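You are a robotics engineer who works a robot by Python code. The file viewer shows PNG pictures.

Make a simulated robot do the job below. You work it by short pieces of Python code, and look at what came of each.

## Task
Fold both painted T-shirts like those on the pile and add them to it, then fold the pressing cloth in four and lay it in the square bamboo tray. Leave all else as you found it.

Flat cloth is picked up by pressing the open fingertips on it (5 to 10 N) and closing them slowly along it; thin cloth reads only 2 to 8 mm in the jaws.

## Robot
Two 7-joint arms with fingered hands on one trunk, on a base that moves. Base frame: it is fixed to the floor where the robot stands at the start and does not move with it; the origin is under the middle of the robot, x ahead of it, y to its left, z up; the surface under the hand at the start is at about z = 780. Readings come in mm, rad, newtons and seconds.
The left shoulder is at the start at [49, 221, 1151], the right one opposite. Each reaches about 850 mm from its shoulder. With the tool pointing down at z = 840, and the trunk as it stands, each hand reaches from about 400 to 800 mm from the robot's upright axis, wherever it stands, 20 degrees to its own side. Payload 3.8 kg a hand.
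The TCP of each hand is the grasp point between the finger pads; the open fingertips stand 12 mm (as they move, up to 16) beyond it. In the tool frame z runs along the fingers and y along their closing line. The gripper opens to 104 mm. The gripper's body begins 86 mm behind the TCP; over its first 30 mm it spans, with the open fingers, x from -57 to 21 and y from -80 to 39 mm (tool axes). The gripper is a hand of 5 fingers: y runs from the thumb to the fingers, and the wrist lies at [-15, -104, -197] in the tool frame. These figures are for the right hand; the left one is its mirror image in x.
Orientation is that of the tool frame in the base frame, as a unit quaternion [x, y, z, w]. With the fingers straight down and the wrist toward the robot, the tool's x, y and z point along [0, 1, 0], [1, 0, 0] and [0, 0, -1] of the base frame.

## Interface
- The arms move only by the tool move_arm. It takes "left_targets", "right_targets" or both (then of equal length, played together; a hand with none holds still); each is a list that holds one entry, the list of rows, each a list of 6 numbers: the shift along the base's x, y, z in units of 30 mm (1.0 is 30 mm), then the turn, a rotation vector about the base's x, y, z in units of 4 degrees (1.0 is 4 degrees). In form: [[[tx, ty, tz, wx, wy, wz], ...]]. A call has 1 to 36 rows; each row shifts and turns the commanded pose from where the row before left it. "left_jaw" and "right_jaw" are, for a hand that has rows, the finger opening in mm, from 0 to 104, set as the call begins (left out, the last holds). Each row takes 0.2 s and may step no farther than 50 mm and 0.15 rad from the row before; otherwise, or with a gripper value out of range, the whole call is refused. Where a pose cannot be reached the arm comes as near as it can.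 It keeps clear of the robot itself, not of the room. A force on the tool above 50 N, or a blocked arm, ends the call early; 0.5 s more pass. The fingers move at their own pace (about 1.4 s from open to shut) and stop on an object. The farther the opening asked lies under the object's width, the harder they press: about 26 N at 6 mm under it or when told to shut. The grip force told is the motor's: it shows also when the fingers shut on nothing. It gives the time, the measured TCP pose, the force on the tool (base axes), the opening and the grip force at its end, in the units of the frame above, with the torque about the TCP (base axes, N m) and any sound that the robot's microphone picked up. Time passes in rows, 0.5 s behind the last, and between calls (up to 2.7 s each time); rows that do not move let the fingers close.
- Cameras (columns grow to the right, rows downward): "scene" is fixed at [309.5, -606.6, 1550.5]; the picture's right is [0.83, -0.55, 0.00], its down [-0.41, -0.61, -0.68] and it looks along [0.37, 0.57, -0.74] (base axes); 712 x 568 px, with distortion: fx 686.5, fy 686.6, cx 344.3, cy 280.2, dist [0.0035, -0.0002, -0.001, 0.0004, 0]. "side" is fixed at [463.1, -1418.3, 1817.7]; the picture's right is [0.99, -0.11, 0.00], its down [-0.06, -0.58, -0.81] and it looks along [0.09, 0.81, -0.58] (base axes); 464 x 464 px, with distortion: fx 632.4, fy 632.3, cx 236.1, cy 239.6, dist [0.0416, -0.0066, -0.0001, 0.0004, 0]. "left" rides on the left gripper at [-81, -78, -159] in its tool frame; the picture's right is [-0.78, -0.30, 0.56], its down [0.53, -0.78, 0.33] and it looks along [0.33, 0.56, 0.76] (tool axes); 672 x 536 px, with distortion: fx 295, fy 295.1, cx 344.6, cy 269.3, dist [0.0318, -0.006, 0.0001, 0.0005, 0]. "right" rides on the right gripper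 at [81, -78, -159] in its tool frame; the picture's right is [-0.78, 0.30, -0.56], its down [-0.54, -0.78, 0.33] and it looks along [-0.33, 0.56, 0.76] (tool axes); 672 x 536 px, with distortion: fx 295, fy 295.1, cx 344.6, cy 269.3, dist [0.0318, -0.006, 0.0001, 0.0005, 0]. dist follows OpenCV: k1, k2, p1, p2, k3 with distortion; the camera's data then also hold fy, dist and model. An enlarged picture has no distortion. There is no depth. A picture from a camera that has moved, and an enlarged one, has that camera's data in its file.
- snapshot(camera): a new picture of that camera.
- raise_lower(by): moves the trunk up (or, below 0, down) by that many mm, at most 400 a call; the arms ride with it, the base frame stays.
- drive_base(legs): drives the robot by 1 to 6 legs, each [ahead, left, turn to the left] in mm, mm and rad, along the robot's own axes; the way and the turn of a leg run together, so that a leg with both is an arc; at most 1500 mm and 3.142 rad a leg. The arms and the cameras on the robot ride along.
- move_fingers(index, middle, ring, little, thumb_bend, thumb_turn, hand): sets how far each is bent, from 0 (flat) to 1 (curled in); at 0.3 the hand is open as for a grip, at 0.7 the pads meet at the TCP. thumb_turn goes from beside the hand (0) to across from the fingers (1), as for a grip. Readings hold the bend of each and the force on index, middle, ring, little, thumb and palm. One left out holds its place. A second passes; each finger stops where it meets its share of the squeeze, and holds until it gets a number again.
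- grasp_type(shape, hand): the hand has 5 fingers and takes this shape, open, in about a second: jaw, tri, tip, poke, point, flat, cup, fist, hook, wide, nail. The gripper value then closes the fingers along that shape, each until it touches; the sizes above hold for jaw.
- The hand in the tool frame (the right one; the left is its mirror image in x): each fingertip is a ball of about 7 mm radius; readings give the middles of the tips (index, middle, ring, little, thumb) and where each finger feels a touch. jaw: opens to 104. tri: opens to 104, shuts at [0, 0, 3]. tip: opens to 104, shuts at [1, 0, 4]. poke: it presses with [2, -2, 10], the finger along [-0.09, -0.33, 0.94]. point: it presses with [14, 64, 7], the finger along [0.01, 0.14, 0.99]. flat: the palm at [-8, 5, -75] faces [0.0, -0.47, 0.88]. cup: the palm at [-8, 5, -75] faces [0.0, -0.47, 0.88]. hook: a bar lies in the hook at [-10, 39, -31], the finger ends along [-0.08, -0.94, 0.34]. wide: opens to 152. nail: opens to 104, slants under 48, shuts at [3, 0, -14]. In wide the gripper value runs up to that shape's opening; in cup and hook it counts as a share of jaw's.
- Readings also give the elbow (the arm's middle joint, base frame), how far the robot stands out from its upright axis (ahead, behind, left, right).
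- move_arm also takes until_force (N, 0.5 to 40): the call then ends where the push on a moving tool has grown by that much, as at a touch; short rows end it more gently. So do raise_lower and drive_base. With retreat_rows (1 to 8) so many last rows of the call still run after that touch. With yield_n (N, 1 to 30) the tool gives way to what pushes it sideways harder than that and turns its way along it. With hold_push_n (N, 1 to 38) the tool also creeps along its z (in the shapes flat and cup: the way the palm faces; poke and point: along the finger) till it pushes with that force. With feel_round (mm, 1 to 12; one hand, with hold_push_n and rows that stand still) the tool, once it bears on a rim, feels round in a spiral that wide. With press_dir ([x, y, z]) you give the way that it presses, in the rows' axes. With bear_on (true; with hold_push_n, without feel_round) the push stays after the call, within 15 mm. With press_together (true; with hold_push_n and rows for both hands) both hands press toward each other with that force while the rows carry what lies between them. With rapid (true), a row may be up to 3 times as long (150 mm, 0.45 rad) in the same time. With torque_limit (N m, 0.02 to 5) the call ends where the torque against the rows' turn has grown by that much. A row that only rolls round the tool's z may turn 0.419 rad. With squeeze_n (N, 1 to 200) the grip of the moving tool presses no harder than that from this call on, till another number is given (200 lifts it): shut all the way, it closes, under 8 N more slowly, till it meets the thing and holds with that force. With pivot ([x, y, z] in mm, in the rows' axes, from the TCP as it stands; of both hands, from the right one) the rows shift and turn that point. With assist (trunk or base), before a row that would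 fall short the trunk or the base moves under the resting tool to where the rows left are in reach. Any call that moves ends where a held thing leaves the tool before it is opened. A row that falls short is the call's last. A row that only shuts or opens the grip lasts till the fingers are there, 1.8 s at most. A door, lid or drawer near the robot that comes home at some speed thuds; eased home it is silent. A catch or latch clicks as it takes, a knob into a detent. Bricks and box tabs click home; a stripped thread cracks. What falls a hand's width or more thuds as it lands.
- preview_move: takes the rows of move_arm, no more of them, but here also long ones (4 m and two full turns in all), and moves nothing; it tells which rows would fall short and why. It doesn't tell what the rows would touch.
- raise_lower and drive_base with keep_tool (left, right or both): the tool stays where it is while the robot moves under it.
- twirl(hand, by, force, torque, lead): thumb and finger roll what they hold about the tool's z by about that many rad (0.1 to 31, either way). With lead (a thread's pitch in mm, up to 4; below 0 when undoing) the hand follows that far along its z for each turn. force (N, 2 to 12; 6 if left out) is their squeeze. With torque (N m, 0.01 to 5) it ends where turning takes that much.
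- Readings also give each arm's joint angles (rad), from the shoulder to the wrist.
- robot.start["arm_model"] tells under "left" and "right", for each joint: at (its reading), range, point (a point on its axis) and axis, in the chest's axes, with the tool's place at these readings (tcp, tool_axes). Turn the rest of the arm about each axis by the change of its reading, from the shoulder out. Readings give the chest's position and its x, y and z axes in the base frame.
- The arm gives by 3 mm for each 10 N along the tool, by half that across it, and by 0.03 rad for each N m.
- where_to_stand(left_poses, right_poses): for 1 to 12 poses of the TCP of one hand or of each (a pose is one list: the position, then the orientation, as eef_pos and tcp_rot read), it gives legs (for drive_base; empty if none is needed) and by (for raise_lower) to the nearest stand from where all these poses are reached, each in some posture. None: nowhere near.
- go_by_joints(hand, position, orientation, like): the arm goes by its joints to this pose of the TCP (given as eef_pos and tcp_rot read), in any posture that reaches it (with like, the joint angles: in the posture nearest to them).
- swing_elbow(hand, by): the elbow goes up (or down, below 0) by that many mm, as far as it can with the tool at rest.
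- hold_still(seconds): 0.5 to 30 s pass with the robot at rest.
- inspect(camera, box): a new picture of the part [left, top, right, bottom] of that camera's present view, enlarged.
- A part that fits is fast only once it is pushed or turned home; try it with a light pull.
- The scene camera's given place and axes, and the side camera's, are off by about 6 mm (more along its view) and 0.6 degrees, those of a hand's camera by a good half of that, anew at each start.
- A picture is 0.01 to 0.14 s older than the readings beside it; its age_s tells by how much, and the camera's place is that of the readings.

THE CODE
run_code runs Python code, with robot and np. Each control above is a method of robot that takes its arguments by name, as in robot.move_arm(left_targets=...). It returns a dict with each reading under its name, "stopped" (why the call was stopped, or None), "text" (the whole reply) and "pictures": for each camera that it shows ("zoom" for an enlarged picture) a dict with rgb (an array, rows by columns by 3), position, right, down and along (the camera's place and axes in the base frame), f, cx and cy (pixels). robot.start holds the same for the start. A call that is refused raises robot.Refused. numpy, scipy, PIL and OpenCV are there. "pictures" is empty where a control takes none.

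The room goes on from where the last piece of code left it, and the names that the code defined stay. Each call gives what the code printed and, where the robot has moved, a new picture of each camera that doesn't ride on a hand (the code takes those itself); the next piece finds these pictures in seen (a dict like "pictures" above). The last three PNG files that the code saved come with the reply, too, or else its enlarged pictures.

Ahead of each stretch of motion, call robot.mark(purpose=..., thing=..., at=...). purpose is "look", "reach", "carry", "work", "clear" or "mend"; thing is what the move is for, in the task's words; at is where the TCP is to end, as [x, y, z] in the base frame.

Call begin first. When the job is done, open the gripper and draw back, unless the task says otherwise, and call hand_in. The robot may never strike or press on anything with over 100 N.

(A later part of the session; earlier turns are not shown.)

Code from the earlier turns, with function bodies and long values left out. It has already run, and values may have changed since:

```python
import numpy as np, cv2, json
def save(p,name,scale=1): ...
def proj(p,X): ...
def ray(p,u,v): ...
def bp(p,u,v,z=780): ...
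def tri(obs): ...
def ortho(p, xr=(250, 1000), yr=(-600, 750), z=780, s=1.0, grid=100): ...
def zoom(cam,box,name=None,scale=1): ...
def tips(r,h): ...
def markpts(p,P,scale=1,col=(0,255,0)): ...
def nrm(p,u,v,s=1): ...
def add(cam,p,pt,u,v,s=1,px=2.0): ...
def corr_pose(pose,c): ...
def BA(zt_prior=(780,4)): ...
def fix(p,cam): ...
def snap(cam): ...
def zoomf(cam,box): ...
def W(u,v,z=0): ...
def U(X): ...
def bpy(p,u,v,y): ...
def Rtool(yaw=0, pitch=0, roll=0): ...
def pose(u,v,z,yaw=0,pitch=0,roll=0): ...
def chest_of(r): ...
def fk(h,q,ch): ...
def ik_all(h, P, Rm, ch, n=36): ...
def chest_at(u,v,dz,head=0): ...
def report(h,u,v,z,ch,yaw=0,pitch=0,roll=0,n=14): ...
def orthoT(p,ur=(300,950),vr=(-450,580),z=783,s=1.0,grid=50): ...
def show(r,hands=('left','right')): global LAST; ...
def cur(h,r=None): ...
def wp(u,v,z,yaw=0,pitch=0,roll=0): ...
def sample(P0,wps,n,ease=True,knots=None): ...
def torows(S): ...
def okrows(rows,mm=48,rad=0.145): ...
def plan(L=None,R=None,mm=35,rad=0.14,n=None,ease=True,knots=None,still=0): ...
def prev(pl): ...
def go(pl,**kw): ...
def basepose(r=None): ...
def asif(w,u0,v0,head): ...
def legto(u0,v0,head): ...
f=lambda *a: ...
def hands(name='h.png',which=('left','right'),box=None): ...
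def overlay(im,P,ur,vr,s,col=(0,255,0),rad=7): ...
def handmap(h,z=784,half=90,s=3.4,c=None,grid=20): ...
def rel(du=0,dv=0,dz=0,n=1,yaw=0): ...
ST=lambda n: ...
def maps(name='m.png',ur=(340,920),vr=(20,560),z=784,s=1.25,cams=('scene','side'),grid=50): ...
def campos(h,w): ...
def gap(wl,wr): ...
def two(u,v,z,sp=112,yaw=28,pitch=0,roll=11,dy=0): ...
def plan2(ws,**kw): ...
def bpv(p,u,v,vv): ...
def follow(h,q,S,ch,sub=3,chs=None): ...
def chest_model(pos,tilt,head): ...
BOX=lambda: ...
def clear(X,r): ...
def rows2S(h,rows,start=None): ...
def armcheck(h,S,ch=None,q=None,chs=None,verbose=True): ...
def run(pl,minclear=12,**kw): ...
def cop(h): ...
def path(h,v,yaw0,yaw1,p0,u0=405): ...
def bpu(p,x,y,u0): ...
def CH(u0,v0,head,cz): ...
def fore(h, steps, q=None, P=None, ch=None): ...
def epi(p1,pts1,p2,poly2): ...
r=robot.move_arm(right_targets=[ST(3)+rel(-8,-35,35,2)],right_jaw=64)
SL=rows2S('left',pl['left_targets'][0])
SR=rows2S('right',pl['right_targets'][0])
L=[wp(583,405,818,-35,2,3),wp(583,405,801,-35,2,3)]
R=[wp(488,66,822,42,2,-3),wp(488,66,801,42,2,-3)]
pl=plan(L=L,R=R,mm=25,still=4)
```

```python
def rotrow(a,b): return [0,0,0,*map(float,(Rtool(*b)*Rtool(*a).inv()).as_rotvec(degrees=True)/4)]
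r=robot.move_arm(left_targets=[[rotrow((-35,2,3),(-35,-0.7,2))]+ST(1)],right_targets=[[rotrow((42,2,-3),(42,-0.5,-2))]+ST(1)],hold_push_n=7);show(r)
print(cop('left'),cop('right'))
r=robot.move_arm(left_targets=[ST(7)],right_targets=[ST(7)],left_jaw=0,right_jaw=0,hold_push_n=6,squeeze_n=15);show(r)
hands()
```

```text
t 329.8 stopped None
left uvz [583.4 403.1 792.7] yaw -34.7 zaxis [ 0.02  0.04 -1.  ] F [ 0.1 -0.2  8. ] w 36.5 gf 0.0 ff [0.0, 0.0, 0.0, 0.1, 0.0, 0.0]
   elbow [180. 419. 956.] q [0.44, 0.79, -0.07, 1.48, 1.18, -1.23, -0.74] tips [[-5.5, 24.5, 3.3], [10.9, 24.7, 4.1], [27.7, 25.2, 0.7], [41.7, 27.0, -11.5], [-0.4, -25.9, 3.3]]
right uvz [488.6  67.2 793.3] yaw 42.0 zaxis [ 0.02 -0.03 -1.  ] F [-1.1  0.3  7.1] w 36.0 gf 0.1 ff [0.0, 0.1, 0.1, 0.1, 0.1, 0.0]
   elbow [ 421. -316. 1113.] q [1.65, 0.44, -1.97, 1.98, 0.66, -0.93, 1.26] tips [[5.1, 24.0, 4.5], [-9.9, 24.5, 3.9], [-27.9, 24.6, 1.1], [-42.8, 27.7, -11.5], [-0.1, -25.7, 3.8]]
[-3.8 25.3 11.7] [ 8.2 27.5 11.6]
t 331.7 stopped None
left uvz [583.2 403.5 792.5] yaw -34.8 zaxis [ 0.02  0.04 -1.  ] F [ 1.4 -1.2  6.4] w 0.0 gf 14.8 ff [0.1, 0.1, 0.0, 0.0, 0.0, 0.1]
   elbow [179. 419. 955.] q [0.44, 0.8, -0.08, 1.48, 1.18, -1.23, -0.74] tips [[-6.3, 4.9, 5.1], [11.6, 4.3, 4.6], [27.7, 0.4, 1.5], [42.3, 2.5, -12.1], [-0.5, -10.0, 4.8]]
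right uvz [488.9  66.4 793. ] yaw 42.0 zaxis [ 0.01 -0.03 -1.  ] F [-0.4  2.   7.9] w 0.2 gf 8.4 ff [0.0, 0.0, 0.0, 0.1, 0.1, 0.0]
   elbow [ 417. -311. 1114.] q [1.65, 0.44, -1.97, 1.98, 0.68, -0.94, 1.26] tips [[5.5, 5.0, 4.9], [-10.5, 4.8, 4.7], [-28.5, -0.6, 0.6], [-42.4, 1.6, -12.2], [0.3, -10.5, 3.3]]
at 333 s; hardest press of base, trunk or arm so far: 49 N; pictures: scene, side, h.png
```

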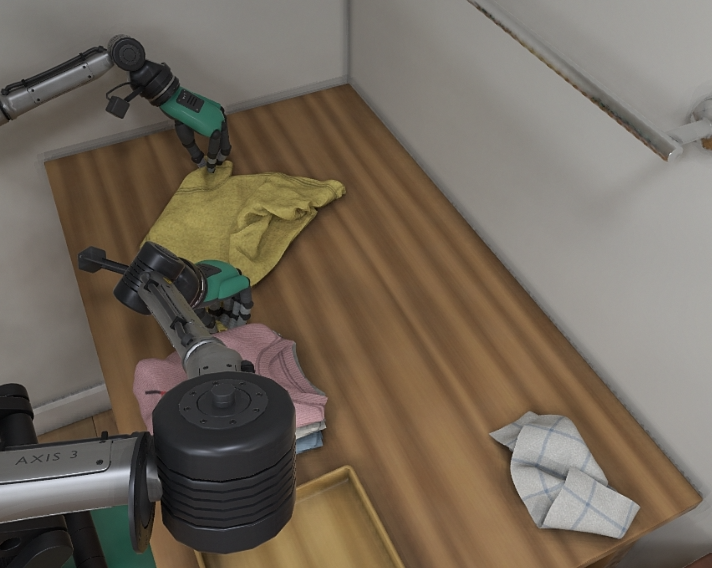

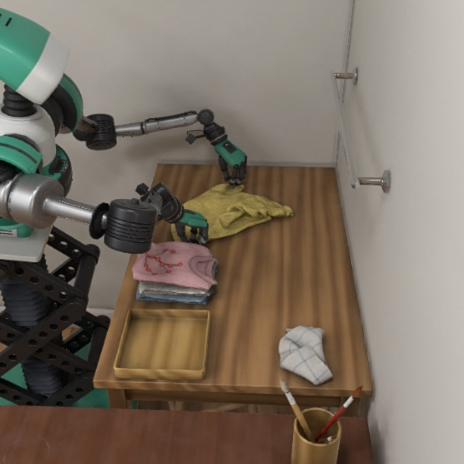

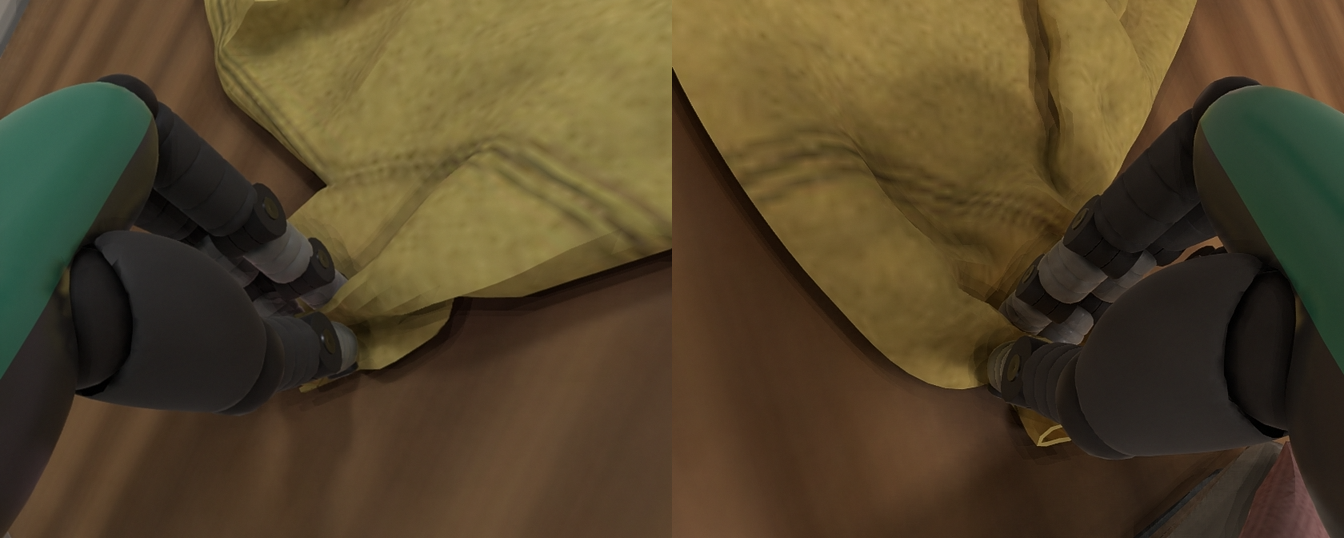

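```python
L=[wp(595,415,860,-30,3,2),wp(680,438,1020,-12,10),wp(770,445,1150,-5,18)]
R=[wp(520,68,865,38,3,-2),wp(655,68,1020,25,10),wp(770,66,1150,15,18)]
pl=plan(L=L,R=R,mm=36,knots=[0,.18,.6,1])
SL=rows2S('left',pl['left_targets'][0]);SR=rows2S('right',pl['right_targets'][0])
print([round(np.linalg.norm(a[0]-b[0])) for a,b in zip(SL,SR)])
cc=(72,-19,4.3,1151)
for h,ws,v,y in(('left',L,450,0),('right',R,60,25)):
    fore(h,[(ws,cc),([wp(790,v,1120,y,18),wp(700,v,1060,y,12),wp(580,v,950,y,5),wp(462,v,805,y,0)],cc)],ch=cc)
robot.mark(purpose='carry',thing='yellow T-shirt',at=list(W(770,66,1150)))
run(pl,minclear=20)
a=zoomf('scene',[220,0,520,300]);save(a,'z1.png');b=zoomf('side',[220,60,370,260]);save(b,'z2.png')
c=zoomf('left',[330,100,672,536]);d=zoomf('right',[0,100,340,536]);save(np.hstack([c['rgb'],d['rgb']]),'z3.png')
```

```text
[350, 351, 352, 353, 355, 356, 357, 360, 362, 366, 369, 371, 373, 374, 376, 377, 378, 378, 379, 379]
    [ 770.  445. 1150.] (72, -19, 4.3, 1151)   left min clearance (37, 'wrist', 'left wall', 6) end elbow [ 346.  374. 1138.] q [1.57, 0.57, -0.31, 0.8, 0.82, -1.28, -0.34] max err 0
    [462. 450. 805.] (72, -19, 4.3, 1151)   left min clearance (50, 'wrist', 'left wall', 1) end elbow [ 38. 408. 944.] q [-0.24, 0.74, 0.47, 1.99, 0.92, -1.17, -0.11] max err 0
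    [ 770.   66. 1150.] (72, -19, 4.3, 1151)   right min clearance (90, 'wrist', 'pile', 1) end elbow [ 417. -242. 1241.] q [2.05, 0.19, -1.62, 1.08, 1.18, -1.04, 0.86] max err 0
    [462.  60. 805.] (72, -19, 4.3, 1151)   right min clearance (85, 'wrist', 'pile', 14) end elbow [ 423. -304. 1113.] q [1.64, 0.4, -1.96, 2.09, 0.61, -1.21, 1.62] max err 0
rows 19 | every row is in reach
   left min clearance (37, 'wrist', 'left wall', 8) end elbow [ 346.  374. 1139.] q [1.58, 0.57, -0.31, 0.79, 0.82, -1.28, -0.34] max err 0
   right min clearance (85, 'wrist', 'pile', 1) end elbow [ 415. -241. 1241.] q [2.05, 0.19, -1.62, 1.07, 1.18, -1.03, 0.85] max err 0
t 337.6 stopped None
left uvz [ 770.1  445.8 1146.3] yaw -5.2 zaxis [ 0.3  -0.03 -0.95] F [-0.5 -0.2 -1.1] w 0.0 gf 15.9 ff [0.0, 0.0, 0.0, 0.0, 0.1, 0.1]
   elbow [ 348.  377. 1139.] q [1.57, 0.58, -0.31, 0.81, 0.82, -1.29, -0.34] tips [[-4.7, 6.0, 5.6], [10.9, 5.1, 5.5], [27.7, 0.4, 1.5], [42.3, 2.5, -12.1], [1.4, -8.5, 4.2]]
right uvz [ 770.4   64.7 1149.1] yaw 15.0 zaxis [ 0.3   0.07 -0.95] F [-0.1  0.1 -0.8] w 0.2 gf 15.1 ff [0.0, 0.0, 0.0, 0.0, 0.0, 0.1]
   elbow [ 418. -242. 1240.] q [2.05, 0.19, -1.6, 1.09, 1.17, -1.05, 0.85] tips [[2.3, 4.5, 4.0], [-11.2, 4.7, 4.5], [-28.5, -0.6, 0.6], [-42.4, 1.6, -12.2], [-2.5, -9.1, 4.1]]
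at 338 s; hardest press of base, trunk or arm so far: 49 N; pictures: scene, side, z1.png, z2.png, z3.png
```

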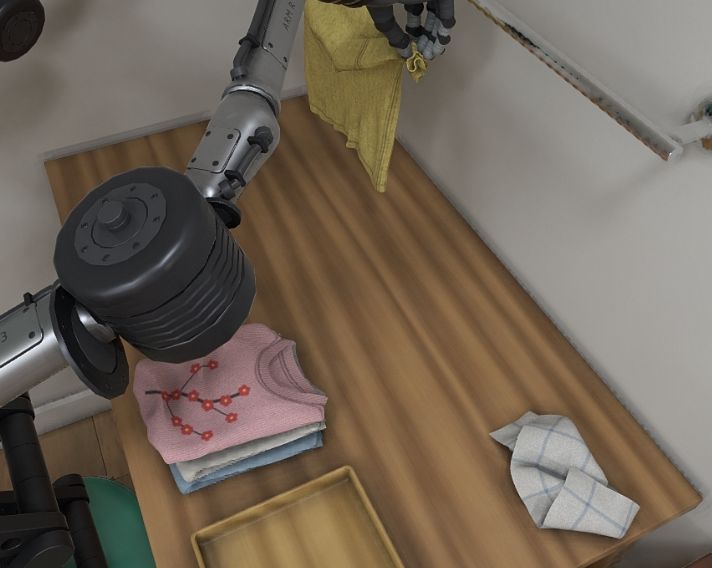

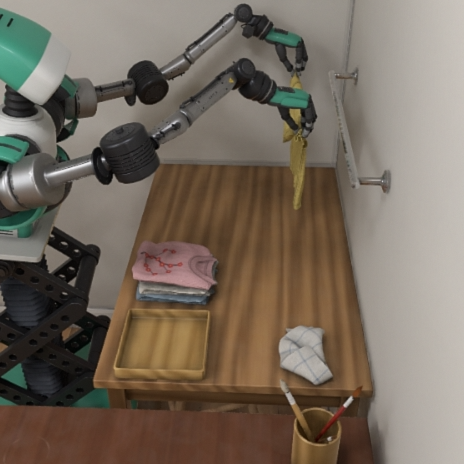

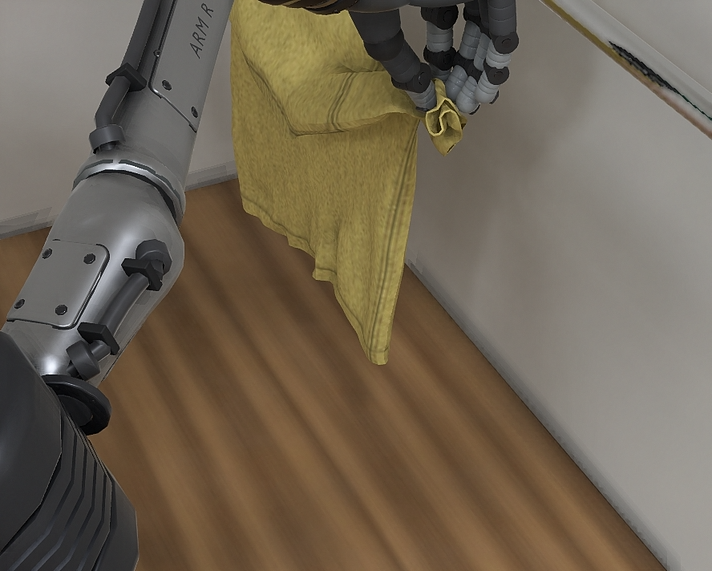

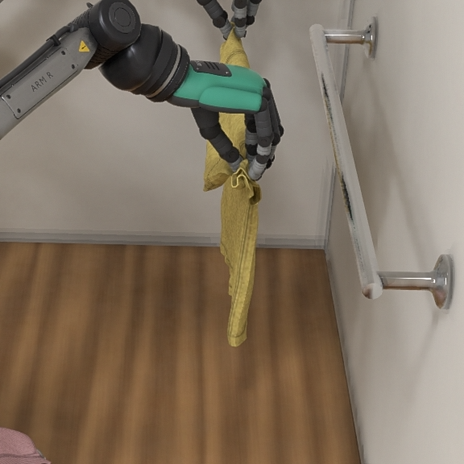

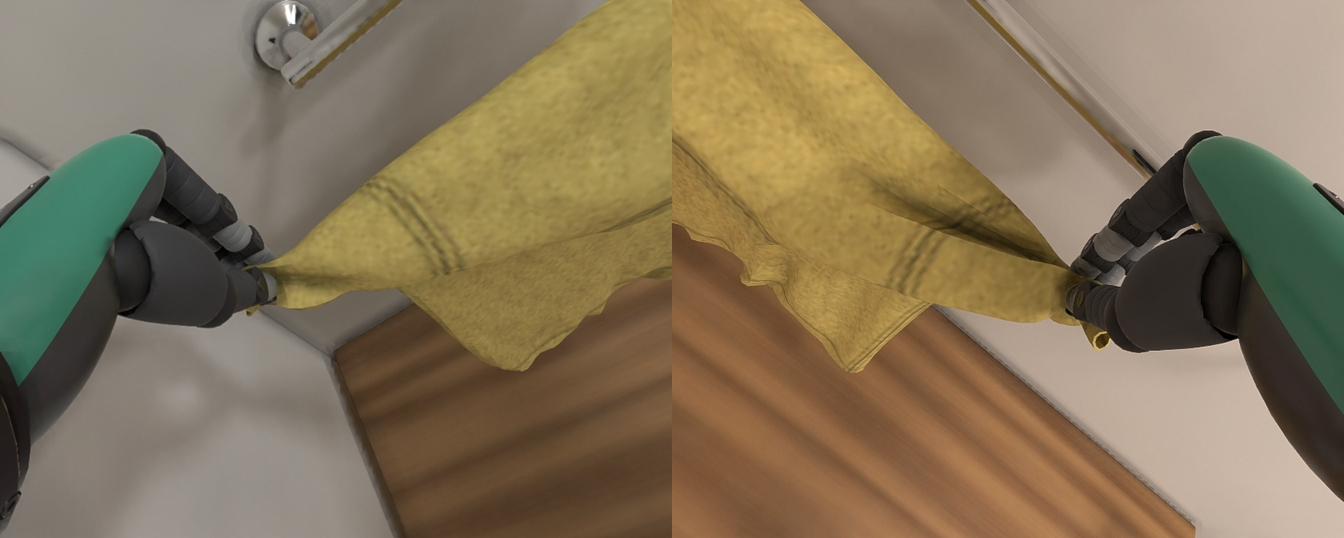

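```python
a=zoomf('scene',[290,80,410,200]);save(a,'z1.png');b=zoomf('side',[265,125,335,215]);save(b,'z2.png')
c=zoomf('left',[480,250,640,400]);d=zoomf('right',[0,200,170,380]);save(np.hstack([c['rgb'],d['rgb']]),'z3.png')
```

```text
at 338 s; hardest press of base, trunk or arm so far: 49 N; pictures: z1.png, z2.png, z3.png
```

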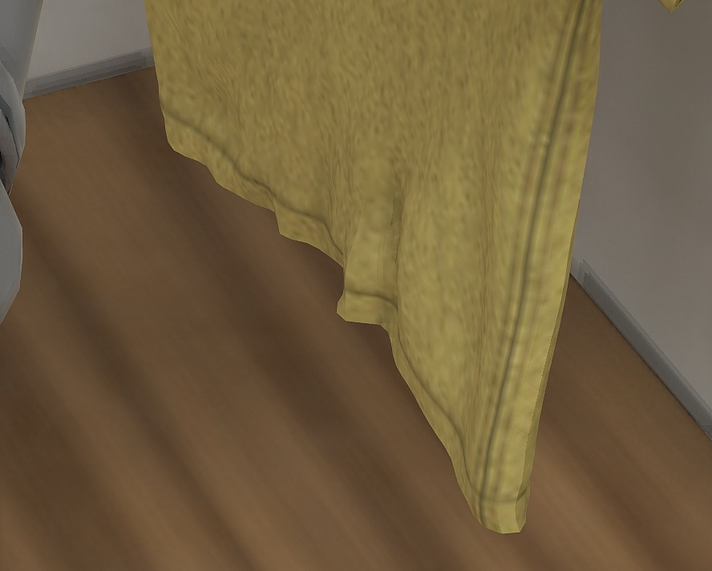

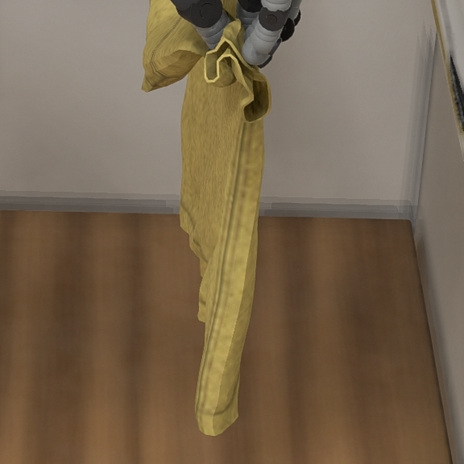

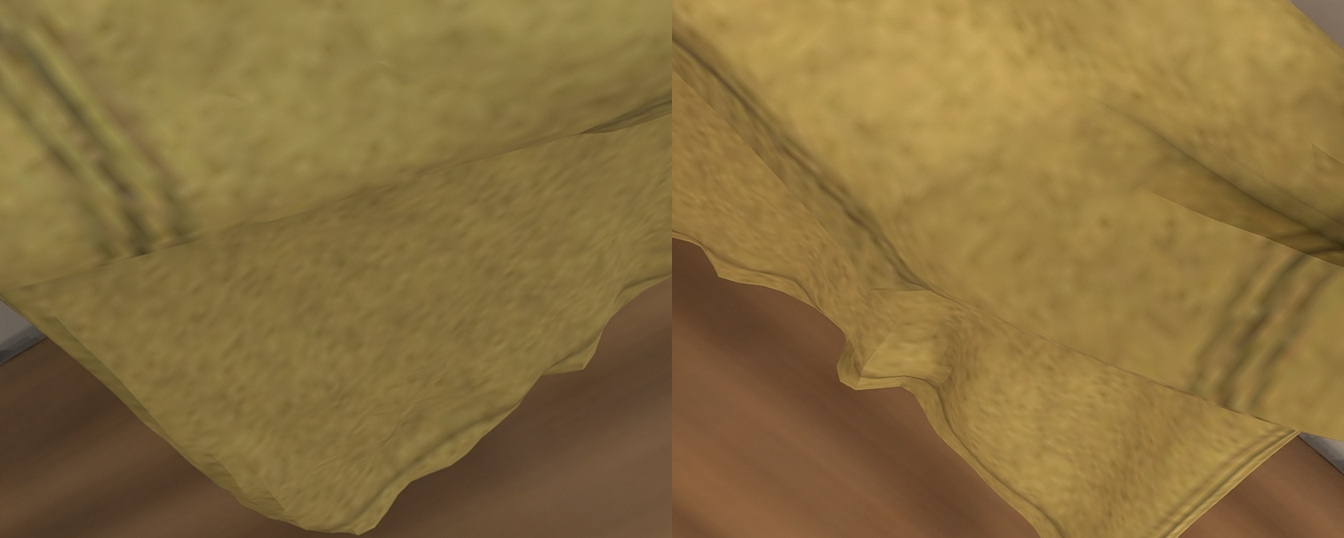

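```python
for nm,l in[('H2',[(a,490,530),(b,205,433)]),('H1',[(a,172,150),(b,182,226),(c,360,532)]),('mid',[(a,340,315),(b,199,319),(d,180,388),(c,583,370)])]:
    X=tri(l);print(nm,U(X[0]).round(),X[1])
p=snap('scene');X=tri([(p,344.5,70),(b,146,90)]);print('collar',U(X[0]).round(),X[1])
```

```text
H2 [771. 128. 881.] [0.2 0.2]
H1 [766. 367. 873.] [0.8 0.6 1.2]
mid [781. 269. 858.] [ 6.7 11.1 24.  18.2]
collar [ 733.  166. 1066.] [3.4 3.4]
at 338 s; hardest press of base, trunk or arm so far: 49 N; pictures: none, as the robot has not moved
```

```python
robot.mark(purpose='work',thing='yellow T-shirt',at=list(W(770,42,1150)))
r=robot.move_arm(left_targets=[rel(0,9,0,2)+ST(2)],right_targets=[rel(0,-21,0,2)+ST(2)]);show(r)
a=zoomf('scene',[240,0,480,220]);save(a,'z1.png');b=zoomf('side',[240,60,350,220]);save(b,'z2.png')
c=zoomf('left',[330,100,672,536]);d=zoomf('right',[0,100,340,536]);save(np.hstack([c['rgb'],d['rgb']]),'z3.png')
```

```text
t 339.0 stopped None
left uvz [ 770.5  455.4 1147.5] yaw -5.0 zaxis [ 0.3  -0.03 -0.95] F [-0.4 -4.1  0.4] w 0.0 gf 14.9 ff [0.0, 0.0, 0.0, 0.0, 0.0, 0.0]
   elbow [ 348.  375. 1140.] q [1.59, 0.58, -0.31, 0.76, 0.83, -1.28, -0.37] tips [[-4.7, 6.0, 5.6], [10.9, 5.1, 5.5], [27.7, 0.4, 1.5], [42.3, 2.5, -12.1], [1.4, -8.5, 4.2]]
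right uvz [ 769.    46.2 1149.1] yaw 15.1 zaxis [ 0.3   0.08 -0.95] F [-0.2  4.1 -0.8] w 0.2 gf 14.6 ff [0.0, 0.1, 0.0, 0.0, 0.0, 0.0]
   elbow [ 418. -262. 1235.] q [2.05, 0.26, -1.6, 1.16, 1.16, -1.05, 0.85] tips [[2.3, 4.5, 4.0], [-11.2, 4.7, 4.5], [-28.5, -0.6, 0.6], [-42.4, 1.6, -12.2], [-2.5, -9.1, 4.1]]
at 340 s; hardest press of base, trunk or arm so far: 49 N; pictures: scene, side, z1.png, z2.png, z3.png
```

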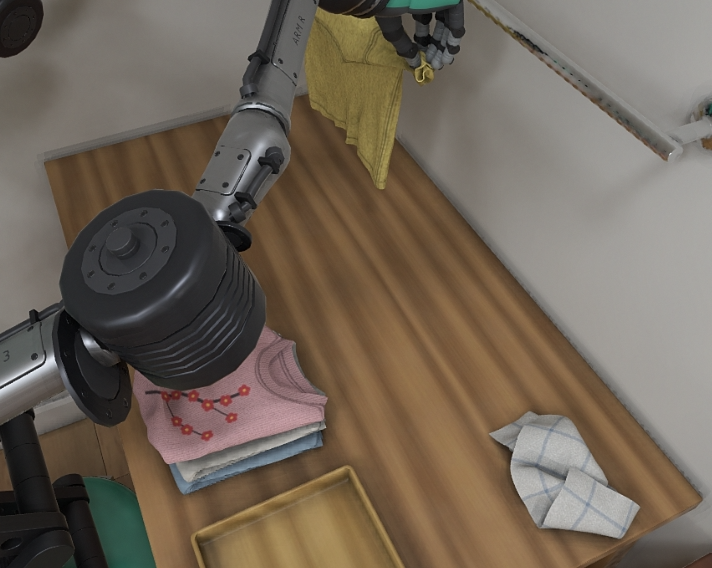

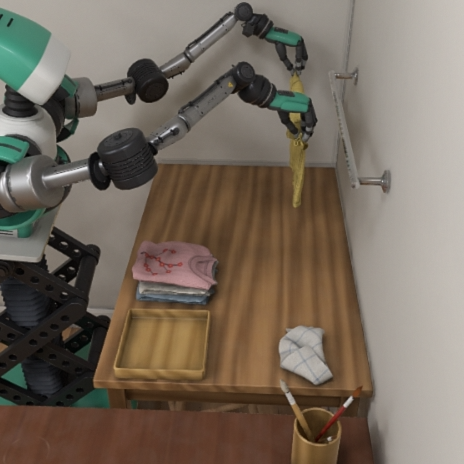

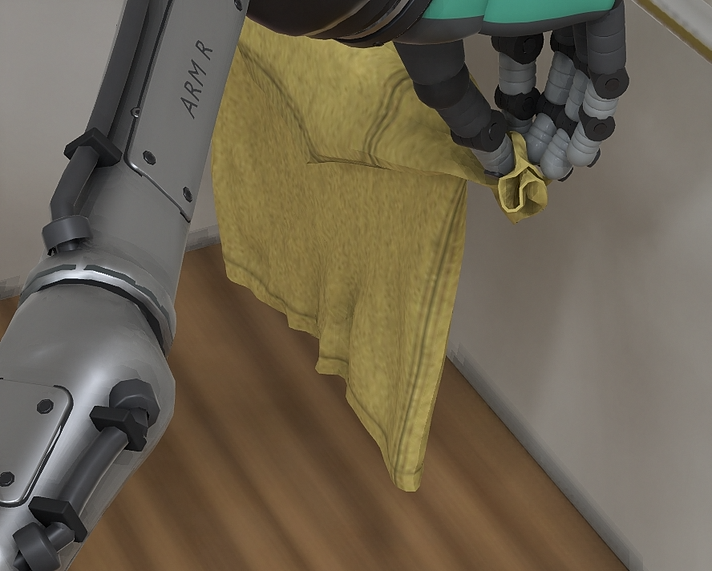

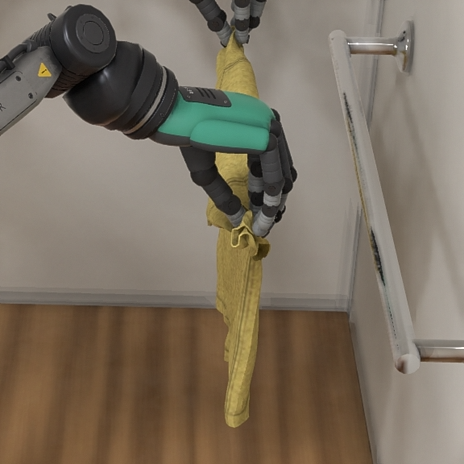

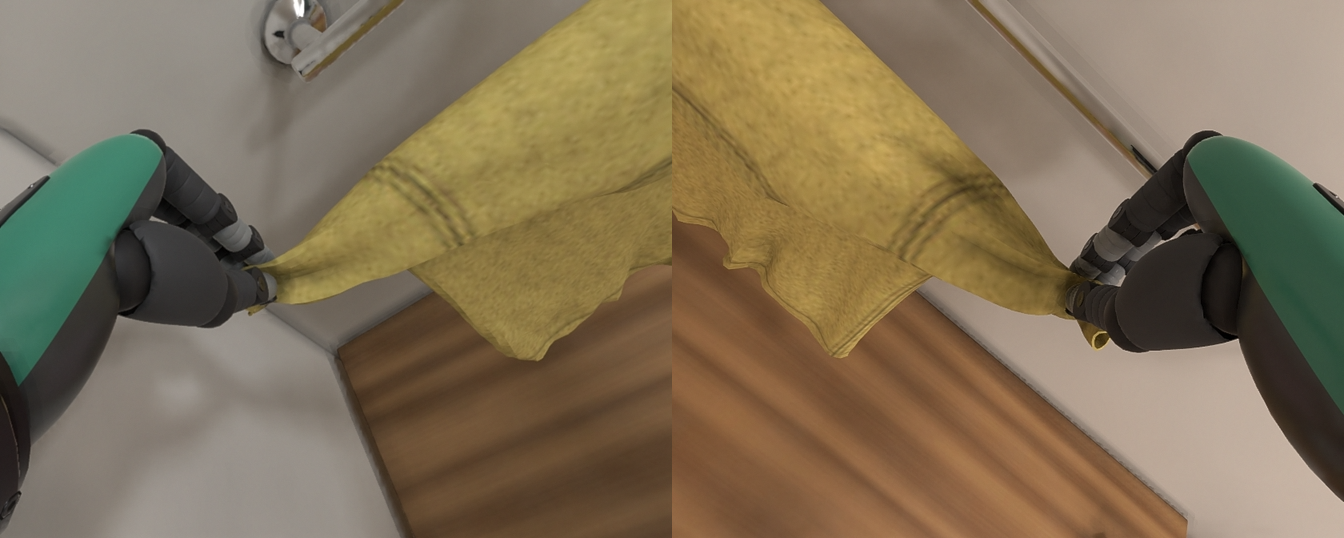

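```python
pts=[(798,1085,18),(775,1045,16),(700,995,10),(625,940,3),(572,900,-6)]
L=[wp(u,452,z,-3,p) for u,z,p in pts];R=[wp(u,66,z,15,p) for u,z,p in pts]
robot.mark(purpose='work',thing='yellow T-shirt',at=list(W(572,66,900)))
pl=plan(L=L,R=R,mm=32);run(pl,minclear=20)
a=zoomf('scene',[110,70,410,340]);save(a,'z1.png');b=zoomf('side',[180,120,320,260]);save(b,'z2.png')
c=zoomf('left',[330,100,672,536]);d=zoomf('right',[0,100,340,536]);save(np.hstack([c['rgb'],d['rgb']]),'z3.png')
```

```text
rows 16 | every row is in reach
   left min clearance (37, 'wrist', 'left wall', 1) end elbow [180. 451. 998.] q [0.53, 0.96, -0.04, 1.64, 1.01, -1.42, -0.04] max err 0
   right min clearance (155, 'wrist', 'rail', 4) end elbow [ 428. -287. 1163.] q [1.81, 0.35, -1.77, 1.74, 1.1, -1.22, 1.33] max err 0
t 343.3 stopped None
left uvz [570.3 451.6 900. ] yaw -2.9 zaxis [-0.1   0.   -0.99] F [ 0.2 -0.2 -0.4] w 0.0 gf 15.0 ff [0.1, 0.1, 0.0, 0.0, 0.1, 0.1]
   elbow [177. 452. 995.] q [0.51, 0.96, -0.02, 1.66, 1.02, -1.41, -0.03] tips [[-4.7, 6.0, 5.6], [10.9, 5.1, 5.5], [27.7, 0.4, 1.5], [42.3, 2.5, -12.1], [1.4, -8.5, 4.2]]
right uvz [572.8  65.2 898.2] yaw 14.7 zaxis [-0.1  -0.02 -0.99] F [-0.2  0.7 -0.5] w 0.2 gf 15.0 ff [0.1, 0.0, 0.1, 0.0, 0.0, 0.0]
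   elbow [ 429. -289. 1170.] q [1.83, 0.35, -1.79, 1.75, 1.1, -1.21, 1.35] tips [[2.3, 4.5, 4.0], [-11.1, 4.4, 4.8], [-28.5, -0.6, 0.6], [-42.4, 1.6, -12.2], [-2.5, -9.1, 4.1]]
at 345 s; hardest press of base, trunk or arm so far: 49 N; pictures: scene, side, z1.png, z2.png, z3.png
```

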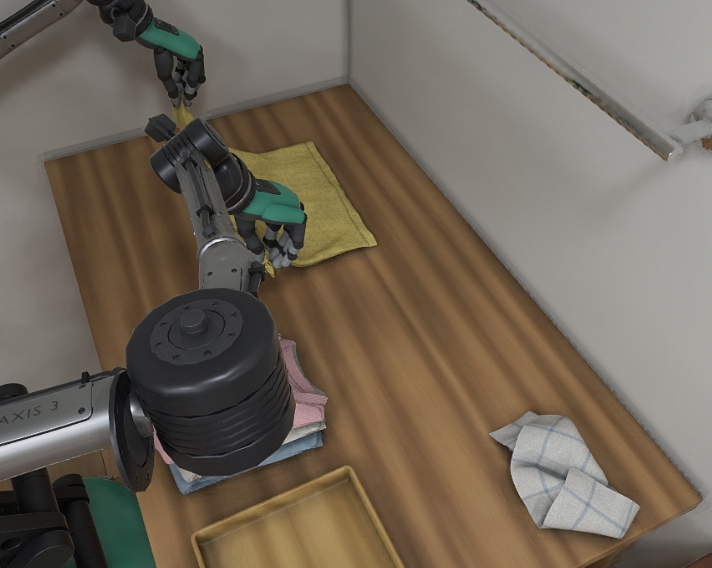

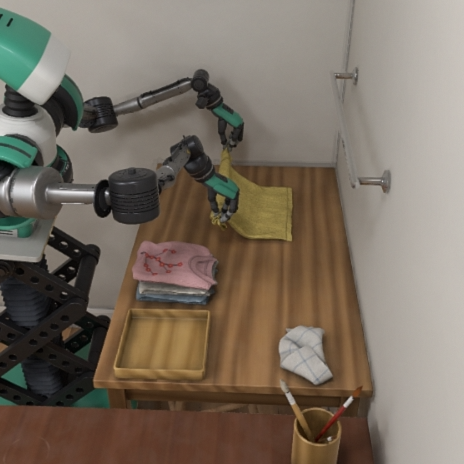

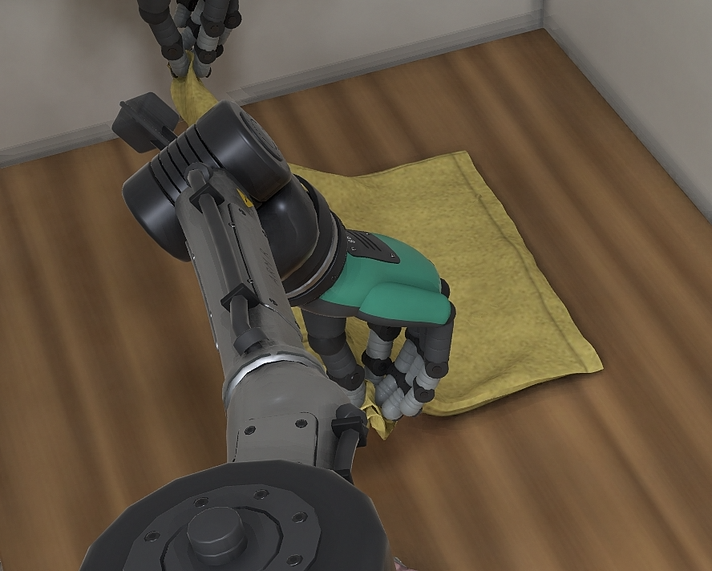

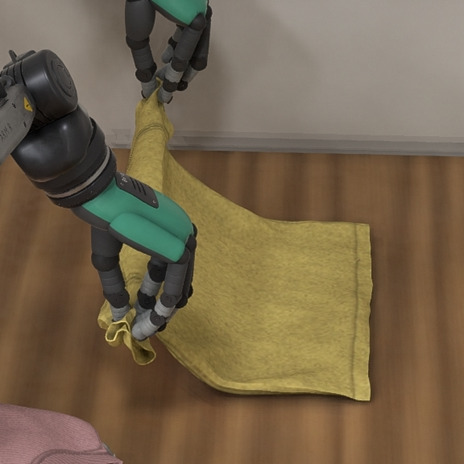

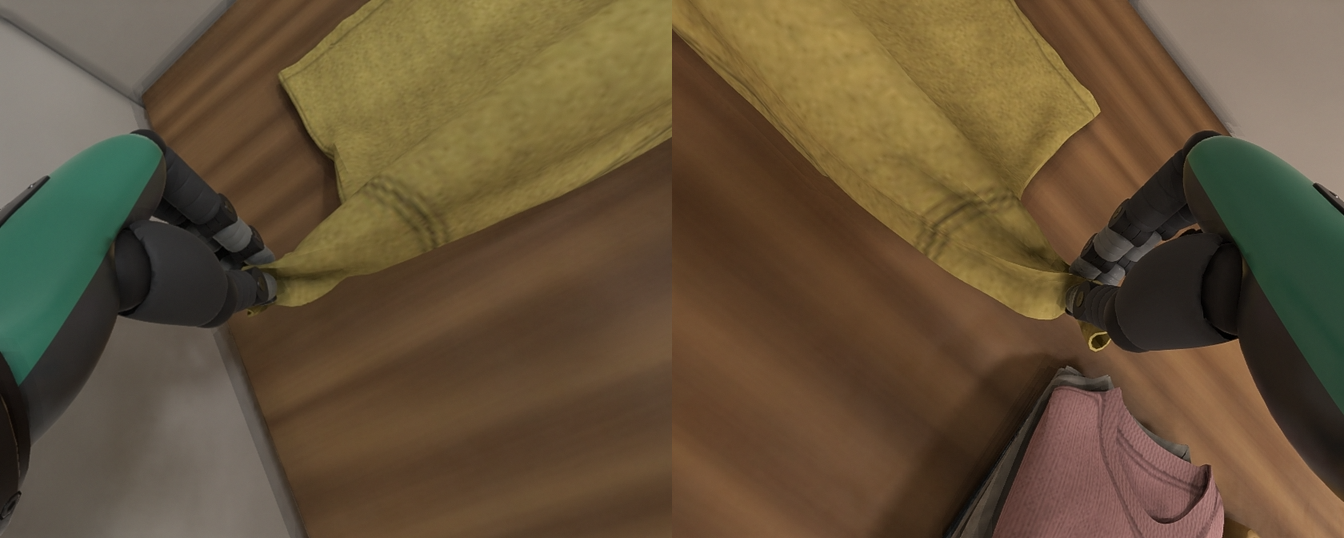

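```python
pts=[(574,872,-8),(598,848,-8),(612,822,-6),(606,808,-4)]
L=[wp(u,447,z,-3,p) for u,z,p in pts];R=[wp(u,70,z,15,p) for u,z,p in pts]
pl=plan(L=L,R=R,mm=22);run(pl,minclear=20)
a=zoomf('scene',[110,100,410,340]);save(a,'z1.png');b=zoomf('side',[180,140,320,260]);save(b,'z2.png')
c=zoomf('left',[330,100,672,536]);d=zoomf('right',[0,100,340,536]);save(np.hstack([c['rgb'],d['rgb']]),'z3.png')
```

```text
rows 7 | every row is in reach
   left min clearance (51, 'wrist', 'left wall', 1) end elbow [193. 426. 968.] q [0.52, 0.83, -0.15, 1.46, 0.91, -1.19, -0.12] max err 0
   right min clearance (96, 'wrist', 'pile', 7) end elbow [ 431. -265. 1121.] q [1.67, 0.27, -1.89, 1.55, 0.93, -1.04, 1.36] max err 0
t 348.9 stopped None
left uvz [606.  446.3 809.7] yaw -3.1 zaxis [-0.07  0.01 -1.  ] F [ 0.2 -0.6 -0.3] w 0.0 gf 15.1 ff [0.0, 0.0, 0.0, 0.0, 0.0, 0.1]
   elbow [193. 426. 968.] q [0.52, 0.83, -0.15, 1.46, 0.91, -1.19, -0.12] tips [[-4.7, 6.0, 5.6], [10.9, 5.1, 5.5], [27.7, 0.4, 1.5], [42.3, 2.5, -12.1], [1.4, -8.5, 4.2]]
right uvz [606.   70.3 808.6] yaw 15.3 zaxis [-0.07 -0.03 -1.  ] F [-0.   0.2 -0.2] w 0.2 gf 14.9 ff [0.0, 0.0, 0.0, 0.0, 0.0, 0.1]
   elbow [ 430. -266. 1122.] q [1.67, 0.27, -1.89, 1.55, 0.94, -1.04, 1.35] tips [[2.3, 4.5, 4.0], [-11.1, 4.4, 4.8], [-28.5, -0.6, 0.6], [-42.4, 1.6, -12.2], [-2.5, -9.1, 4.1]]
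at 349 s; hardest press of base, trunk or arm so far: 49 N; pictures: scene, side, z1.png, z2.png, z3.png
```

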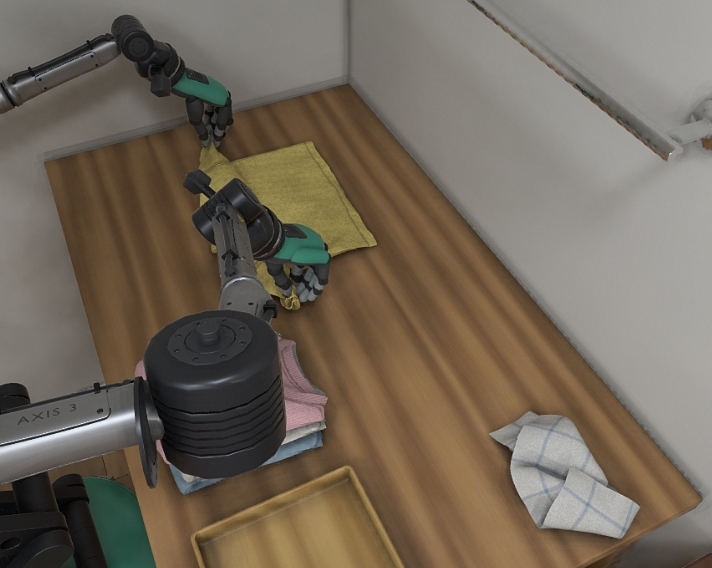

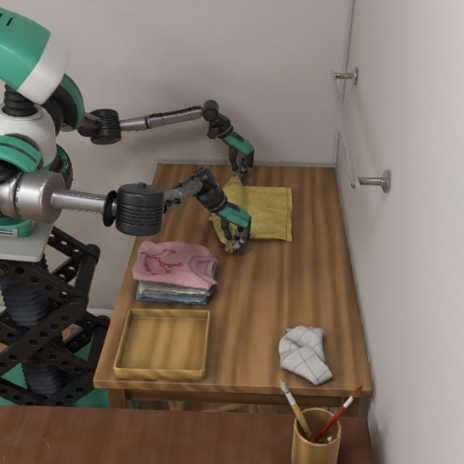

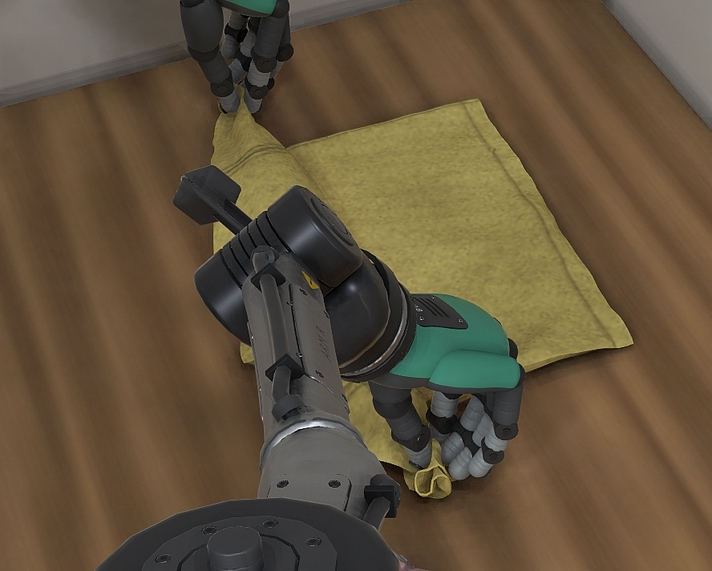

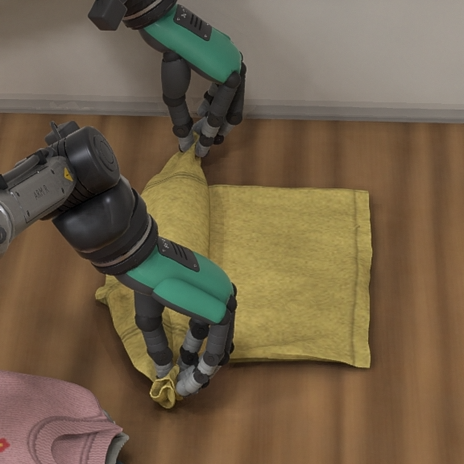

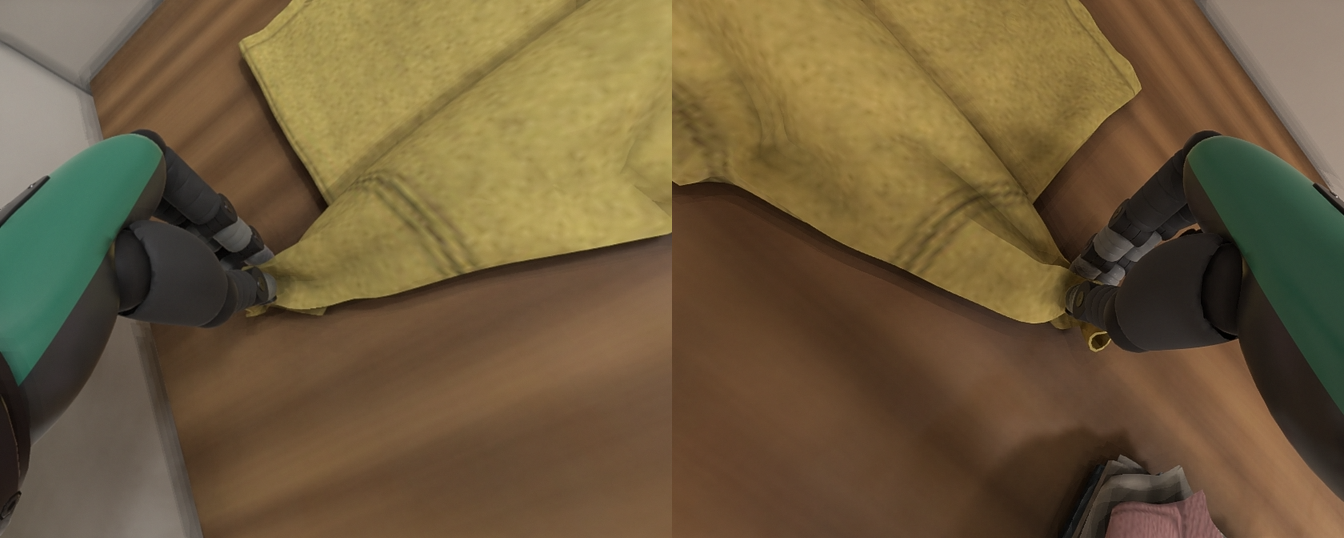

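```python
L=[wp(550,450,807,-8,-2),wp(490,452,807,-12,0)];R=[wp(550,68,807,27,-2),wp(490,66,807,34,0)]
robot.mark(purpose='work',thing='yellow T-shirt',at=list(W(490,66,807)))
pl=plan(L=L,R=R,mm=18);run(pl,minclear=20)
maps('m.png',ur=(360,820),vr=(0,520),z=786,s=1.4,cams=('scene','side'),grid=50)
c=zoomf('left',[330,100,672,536]);d=zoomf('right',[0,100,340,536]);save(np.hstack([c['rgb'],d['rgb']]),'z3.png')
```

```text
rows 9 | every row is in reach
   left min clearance (32, 'wrist', 'left wall', 9) end elbow [ 66. 442. 976.] q [-0.16, 0.92, 0.36, 1.84, 1.16, -1.09, -0.31] max err 0
   right min clearance (87, 'wrist', 'pile', 9) end elbow [ 423. -311. 1124.] q [1.68, 0.43, -1.97, 2.01, 0.67, -1.01, 1.42] max err 0
t 351.7 stopped None
left uvz [490.9 452.2 806.3] yaw -11.9 zaxis [-0.  0. -1.] F [ 1.  -1.5 -0.2] w 0.0 gf 14.9 ff [0.0, 0.1, 0.0, 0.0, 0.0, 0.0]
   elbow [ 68. 442. 976.] q [-0.16, 0.93, 0.35, 1.84, 1.16, -1.08, -0.3] tips [[-4.7, 6.0, 5.6], [10.9, 5.1, 5.5], [27.7, 0.4, 1.5], [42.3, 2.5, -12.1], [1.4, -8.5, 4.2]]
right uvz [491.7  64.4 808.5] yaw 33.5 zaxis [-0.    0.01 -1.  ] F [ 0.5  1.1 -0.5] w 0.2 gf 15.5 ff [0.0, 0.0, 0.0, 0.0, 0.1, 0.1]
   elbow [ 424. -312. 1126.] q [1.69, 0.44, -1.97, 2.02, 0.67, -1.01, 1.44] tips [[1.7, 4.1, 5.3], [-11.1, 4.4, 4.8], [-28.5, -0.6, 0.6], [-42.4, 1.6, -12.2], [-2.5, -9.1, 4.1]]
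at 352 s; hardest press of base, trunk or arm so far: 49 N; pictures: scene, side, m.png, z3.png
```

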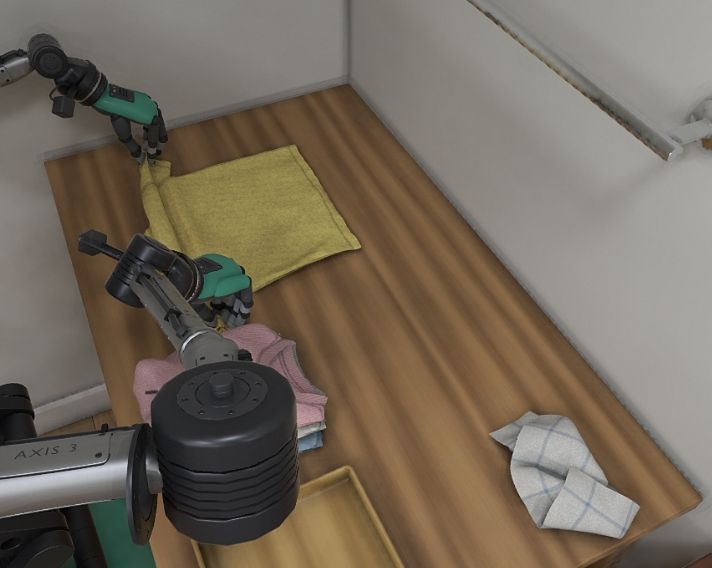

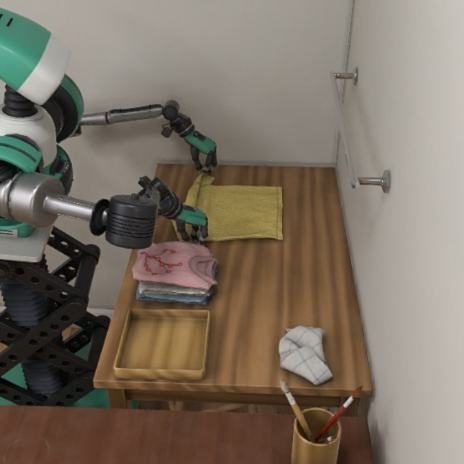

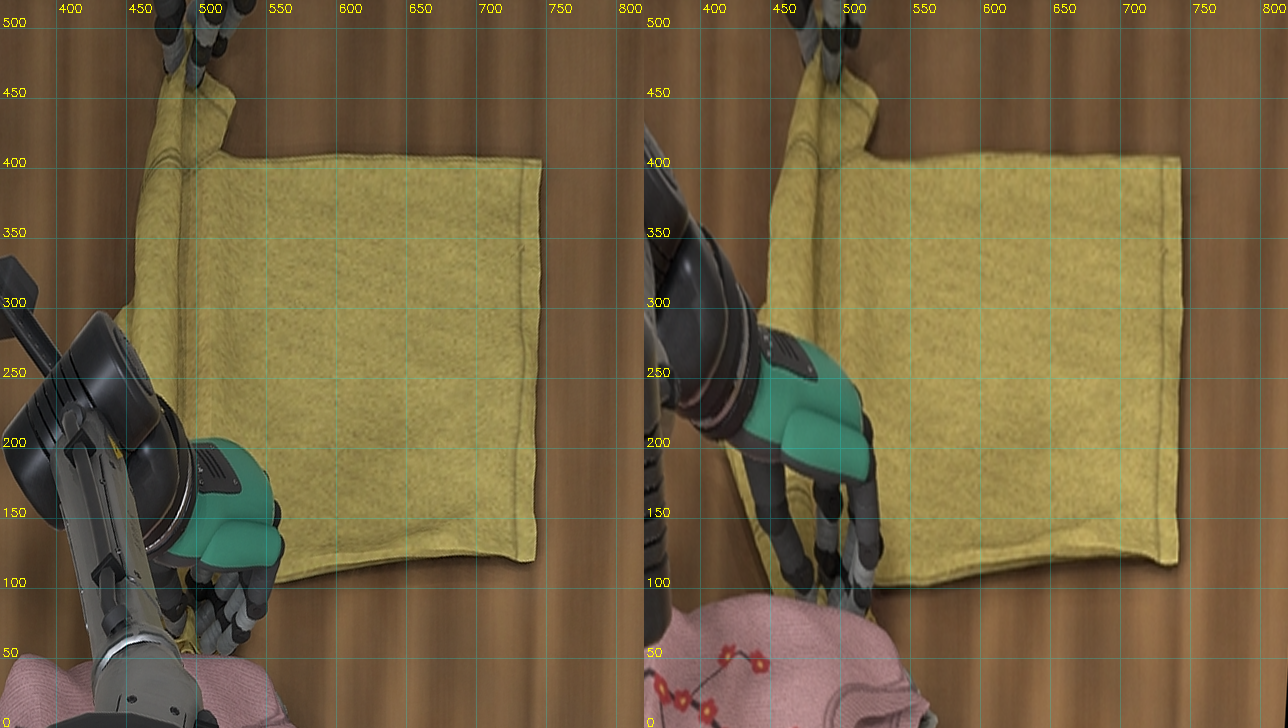

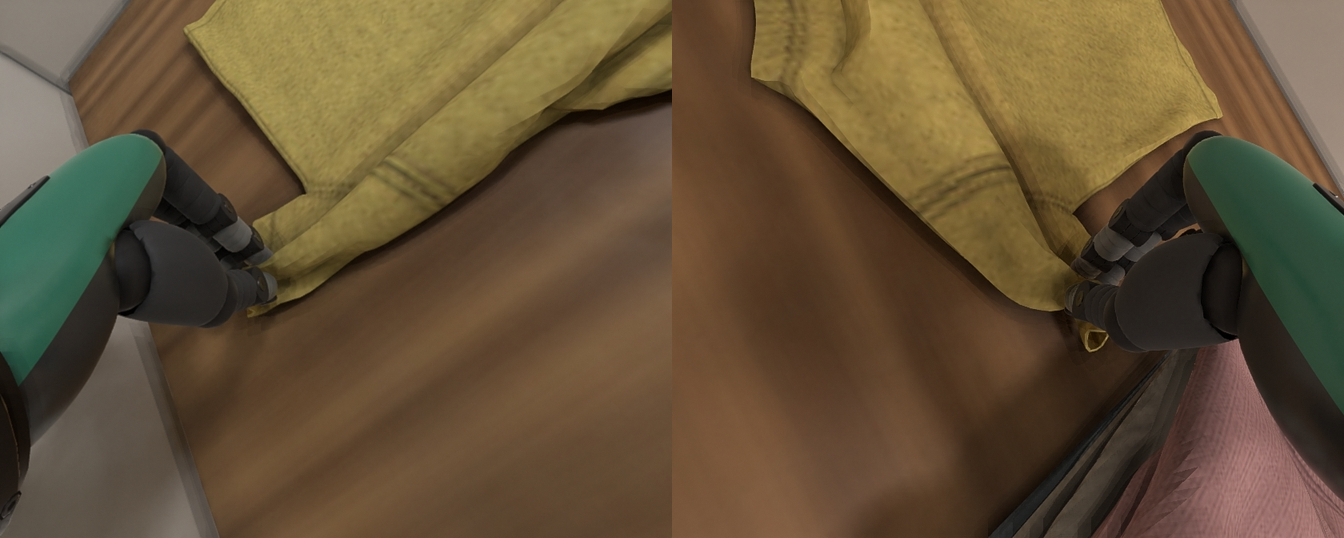

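```python
robot.mark(purpose='mend',thing='yellow T-shirt left shoulder',at=list(W(525,448,806)))
L=[wp(500,442,850,-10,-8),wp(520,442,835,-10,-8),wp(528,448,807,-12,-4)]
pl=plan(L=L,mm=18);run(pl,minclear=20)
maps('m.png',ur=(360,820),vr=(0,520),z=786,s=1.4,cams=('scene','side'),grid=50)
c=zoomf('left',[330,100,672,536]);d=zoomf('right',[0,0,340,436]);save(np.hstack([c['rgb'],d['rgb']]),'z3.png')
```

```text
rows 9 | every row is in reach
   left min clearance (36, 'wrist', 'left wall', 1) end elbow [115. 456. 991.] q [0.11, 1.02, 0.08, 1.71, 1.15, -1.12, -0.23] max err 0
t 354.0 stopped None
left uvz [527.1 448.6 805.9] yaw -12.3 zaxis [-0.07  0.01 -1.  ] F [-1.2 -0.2 -0.9] w 0.0 gf 15.2 ff [0.0, 0.1, 0.1, 0.0, 0.1, 0.1]
   elbow [116. 456. 990.] q [0.11, 1.02, 0.08, 1.7, 1.16, -1.12, -0.24] tips [[-4.7, 6.0, 5.6], [10.9, 5.1, 5.5], [27.7, 0.4, 1.5], [42.3, 2.5, -12.1], [1.4, -8.5, 4.2]]
at 354 s; hardest press of base, trunk or arm so far: 49 N; pictures: scene, side, m.png, z3.png
```

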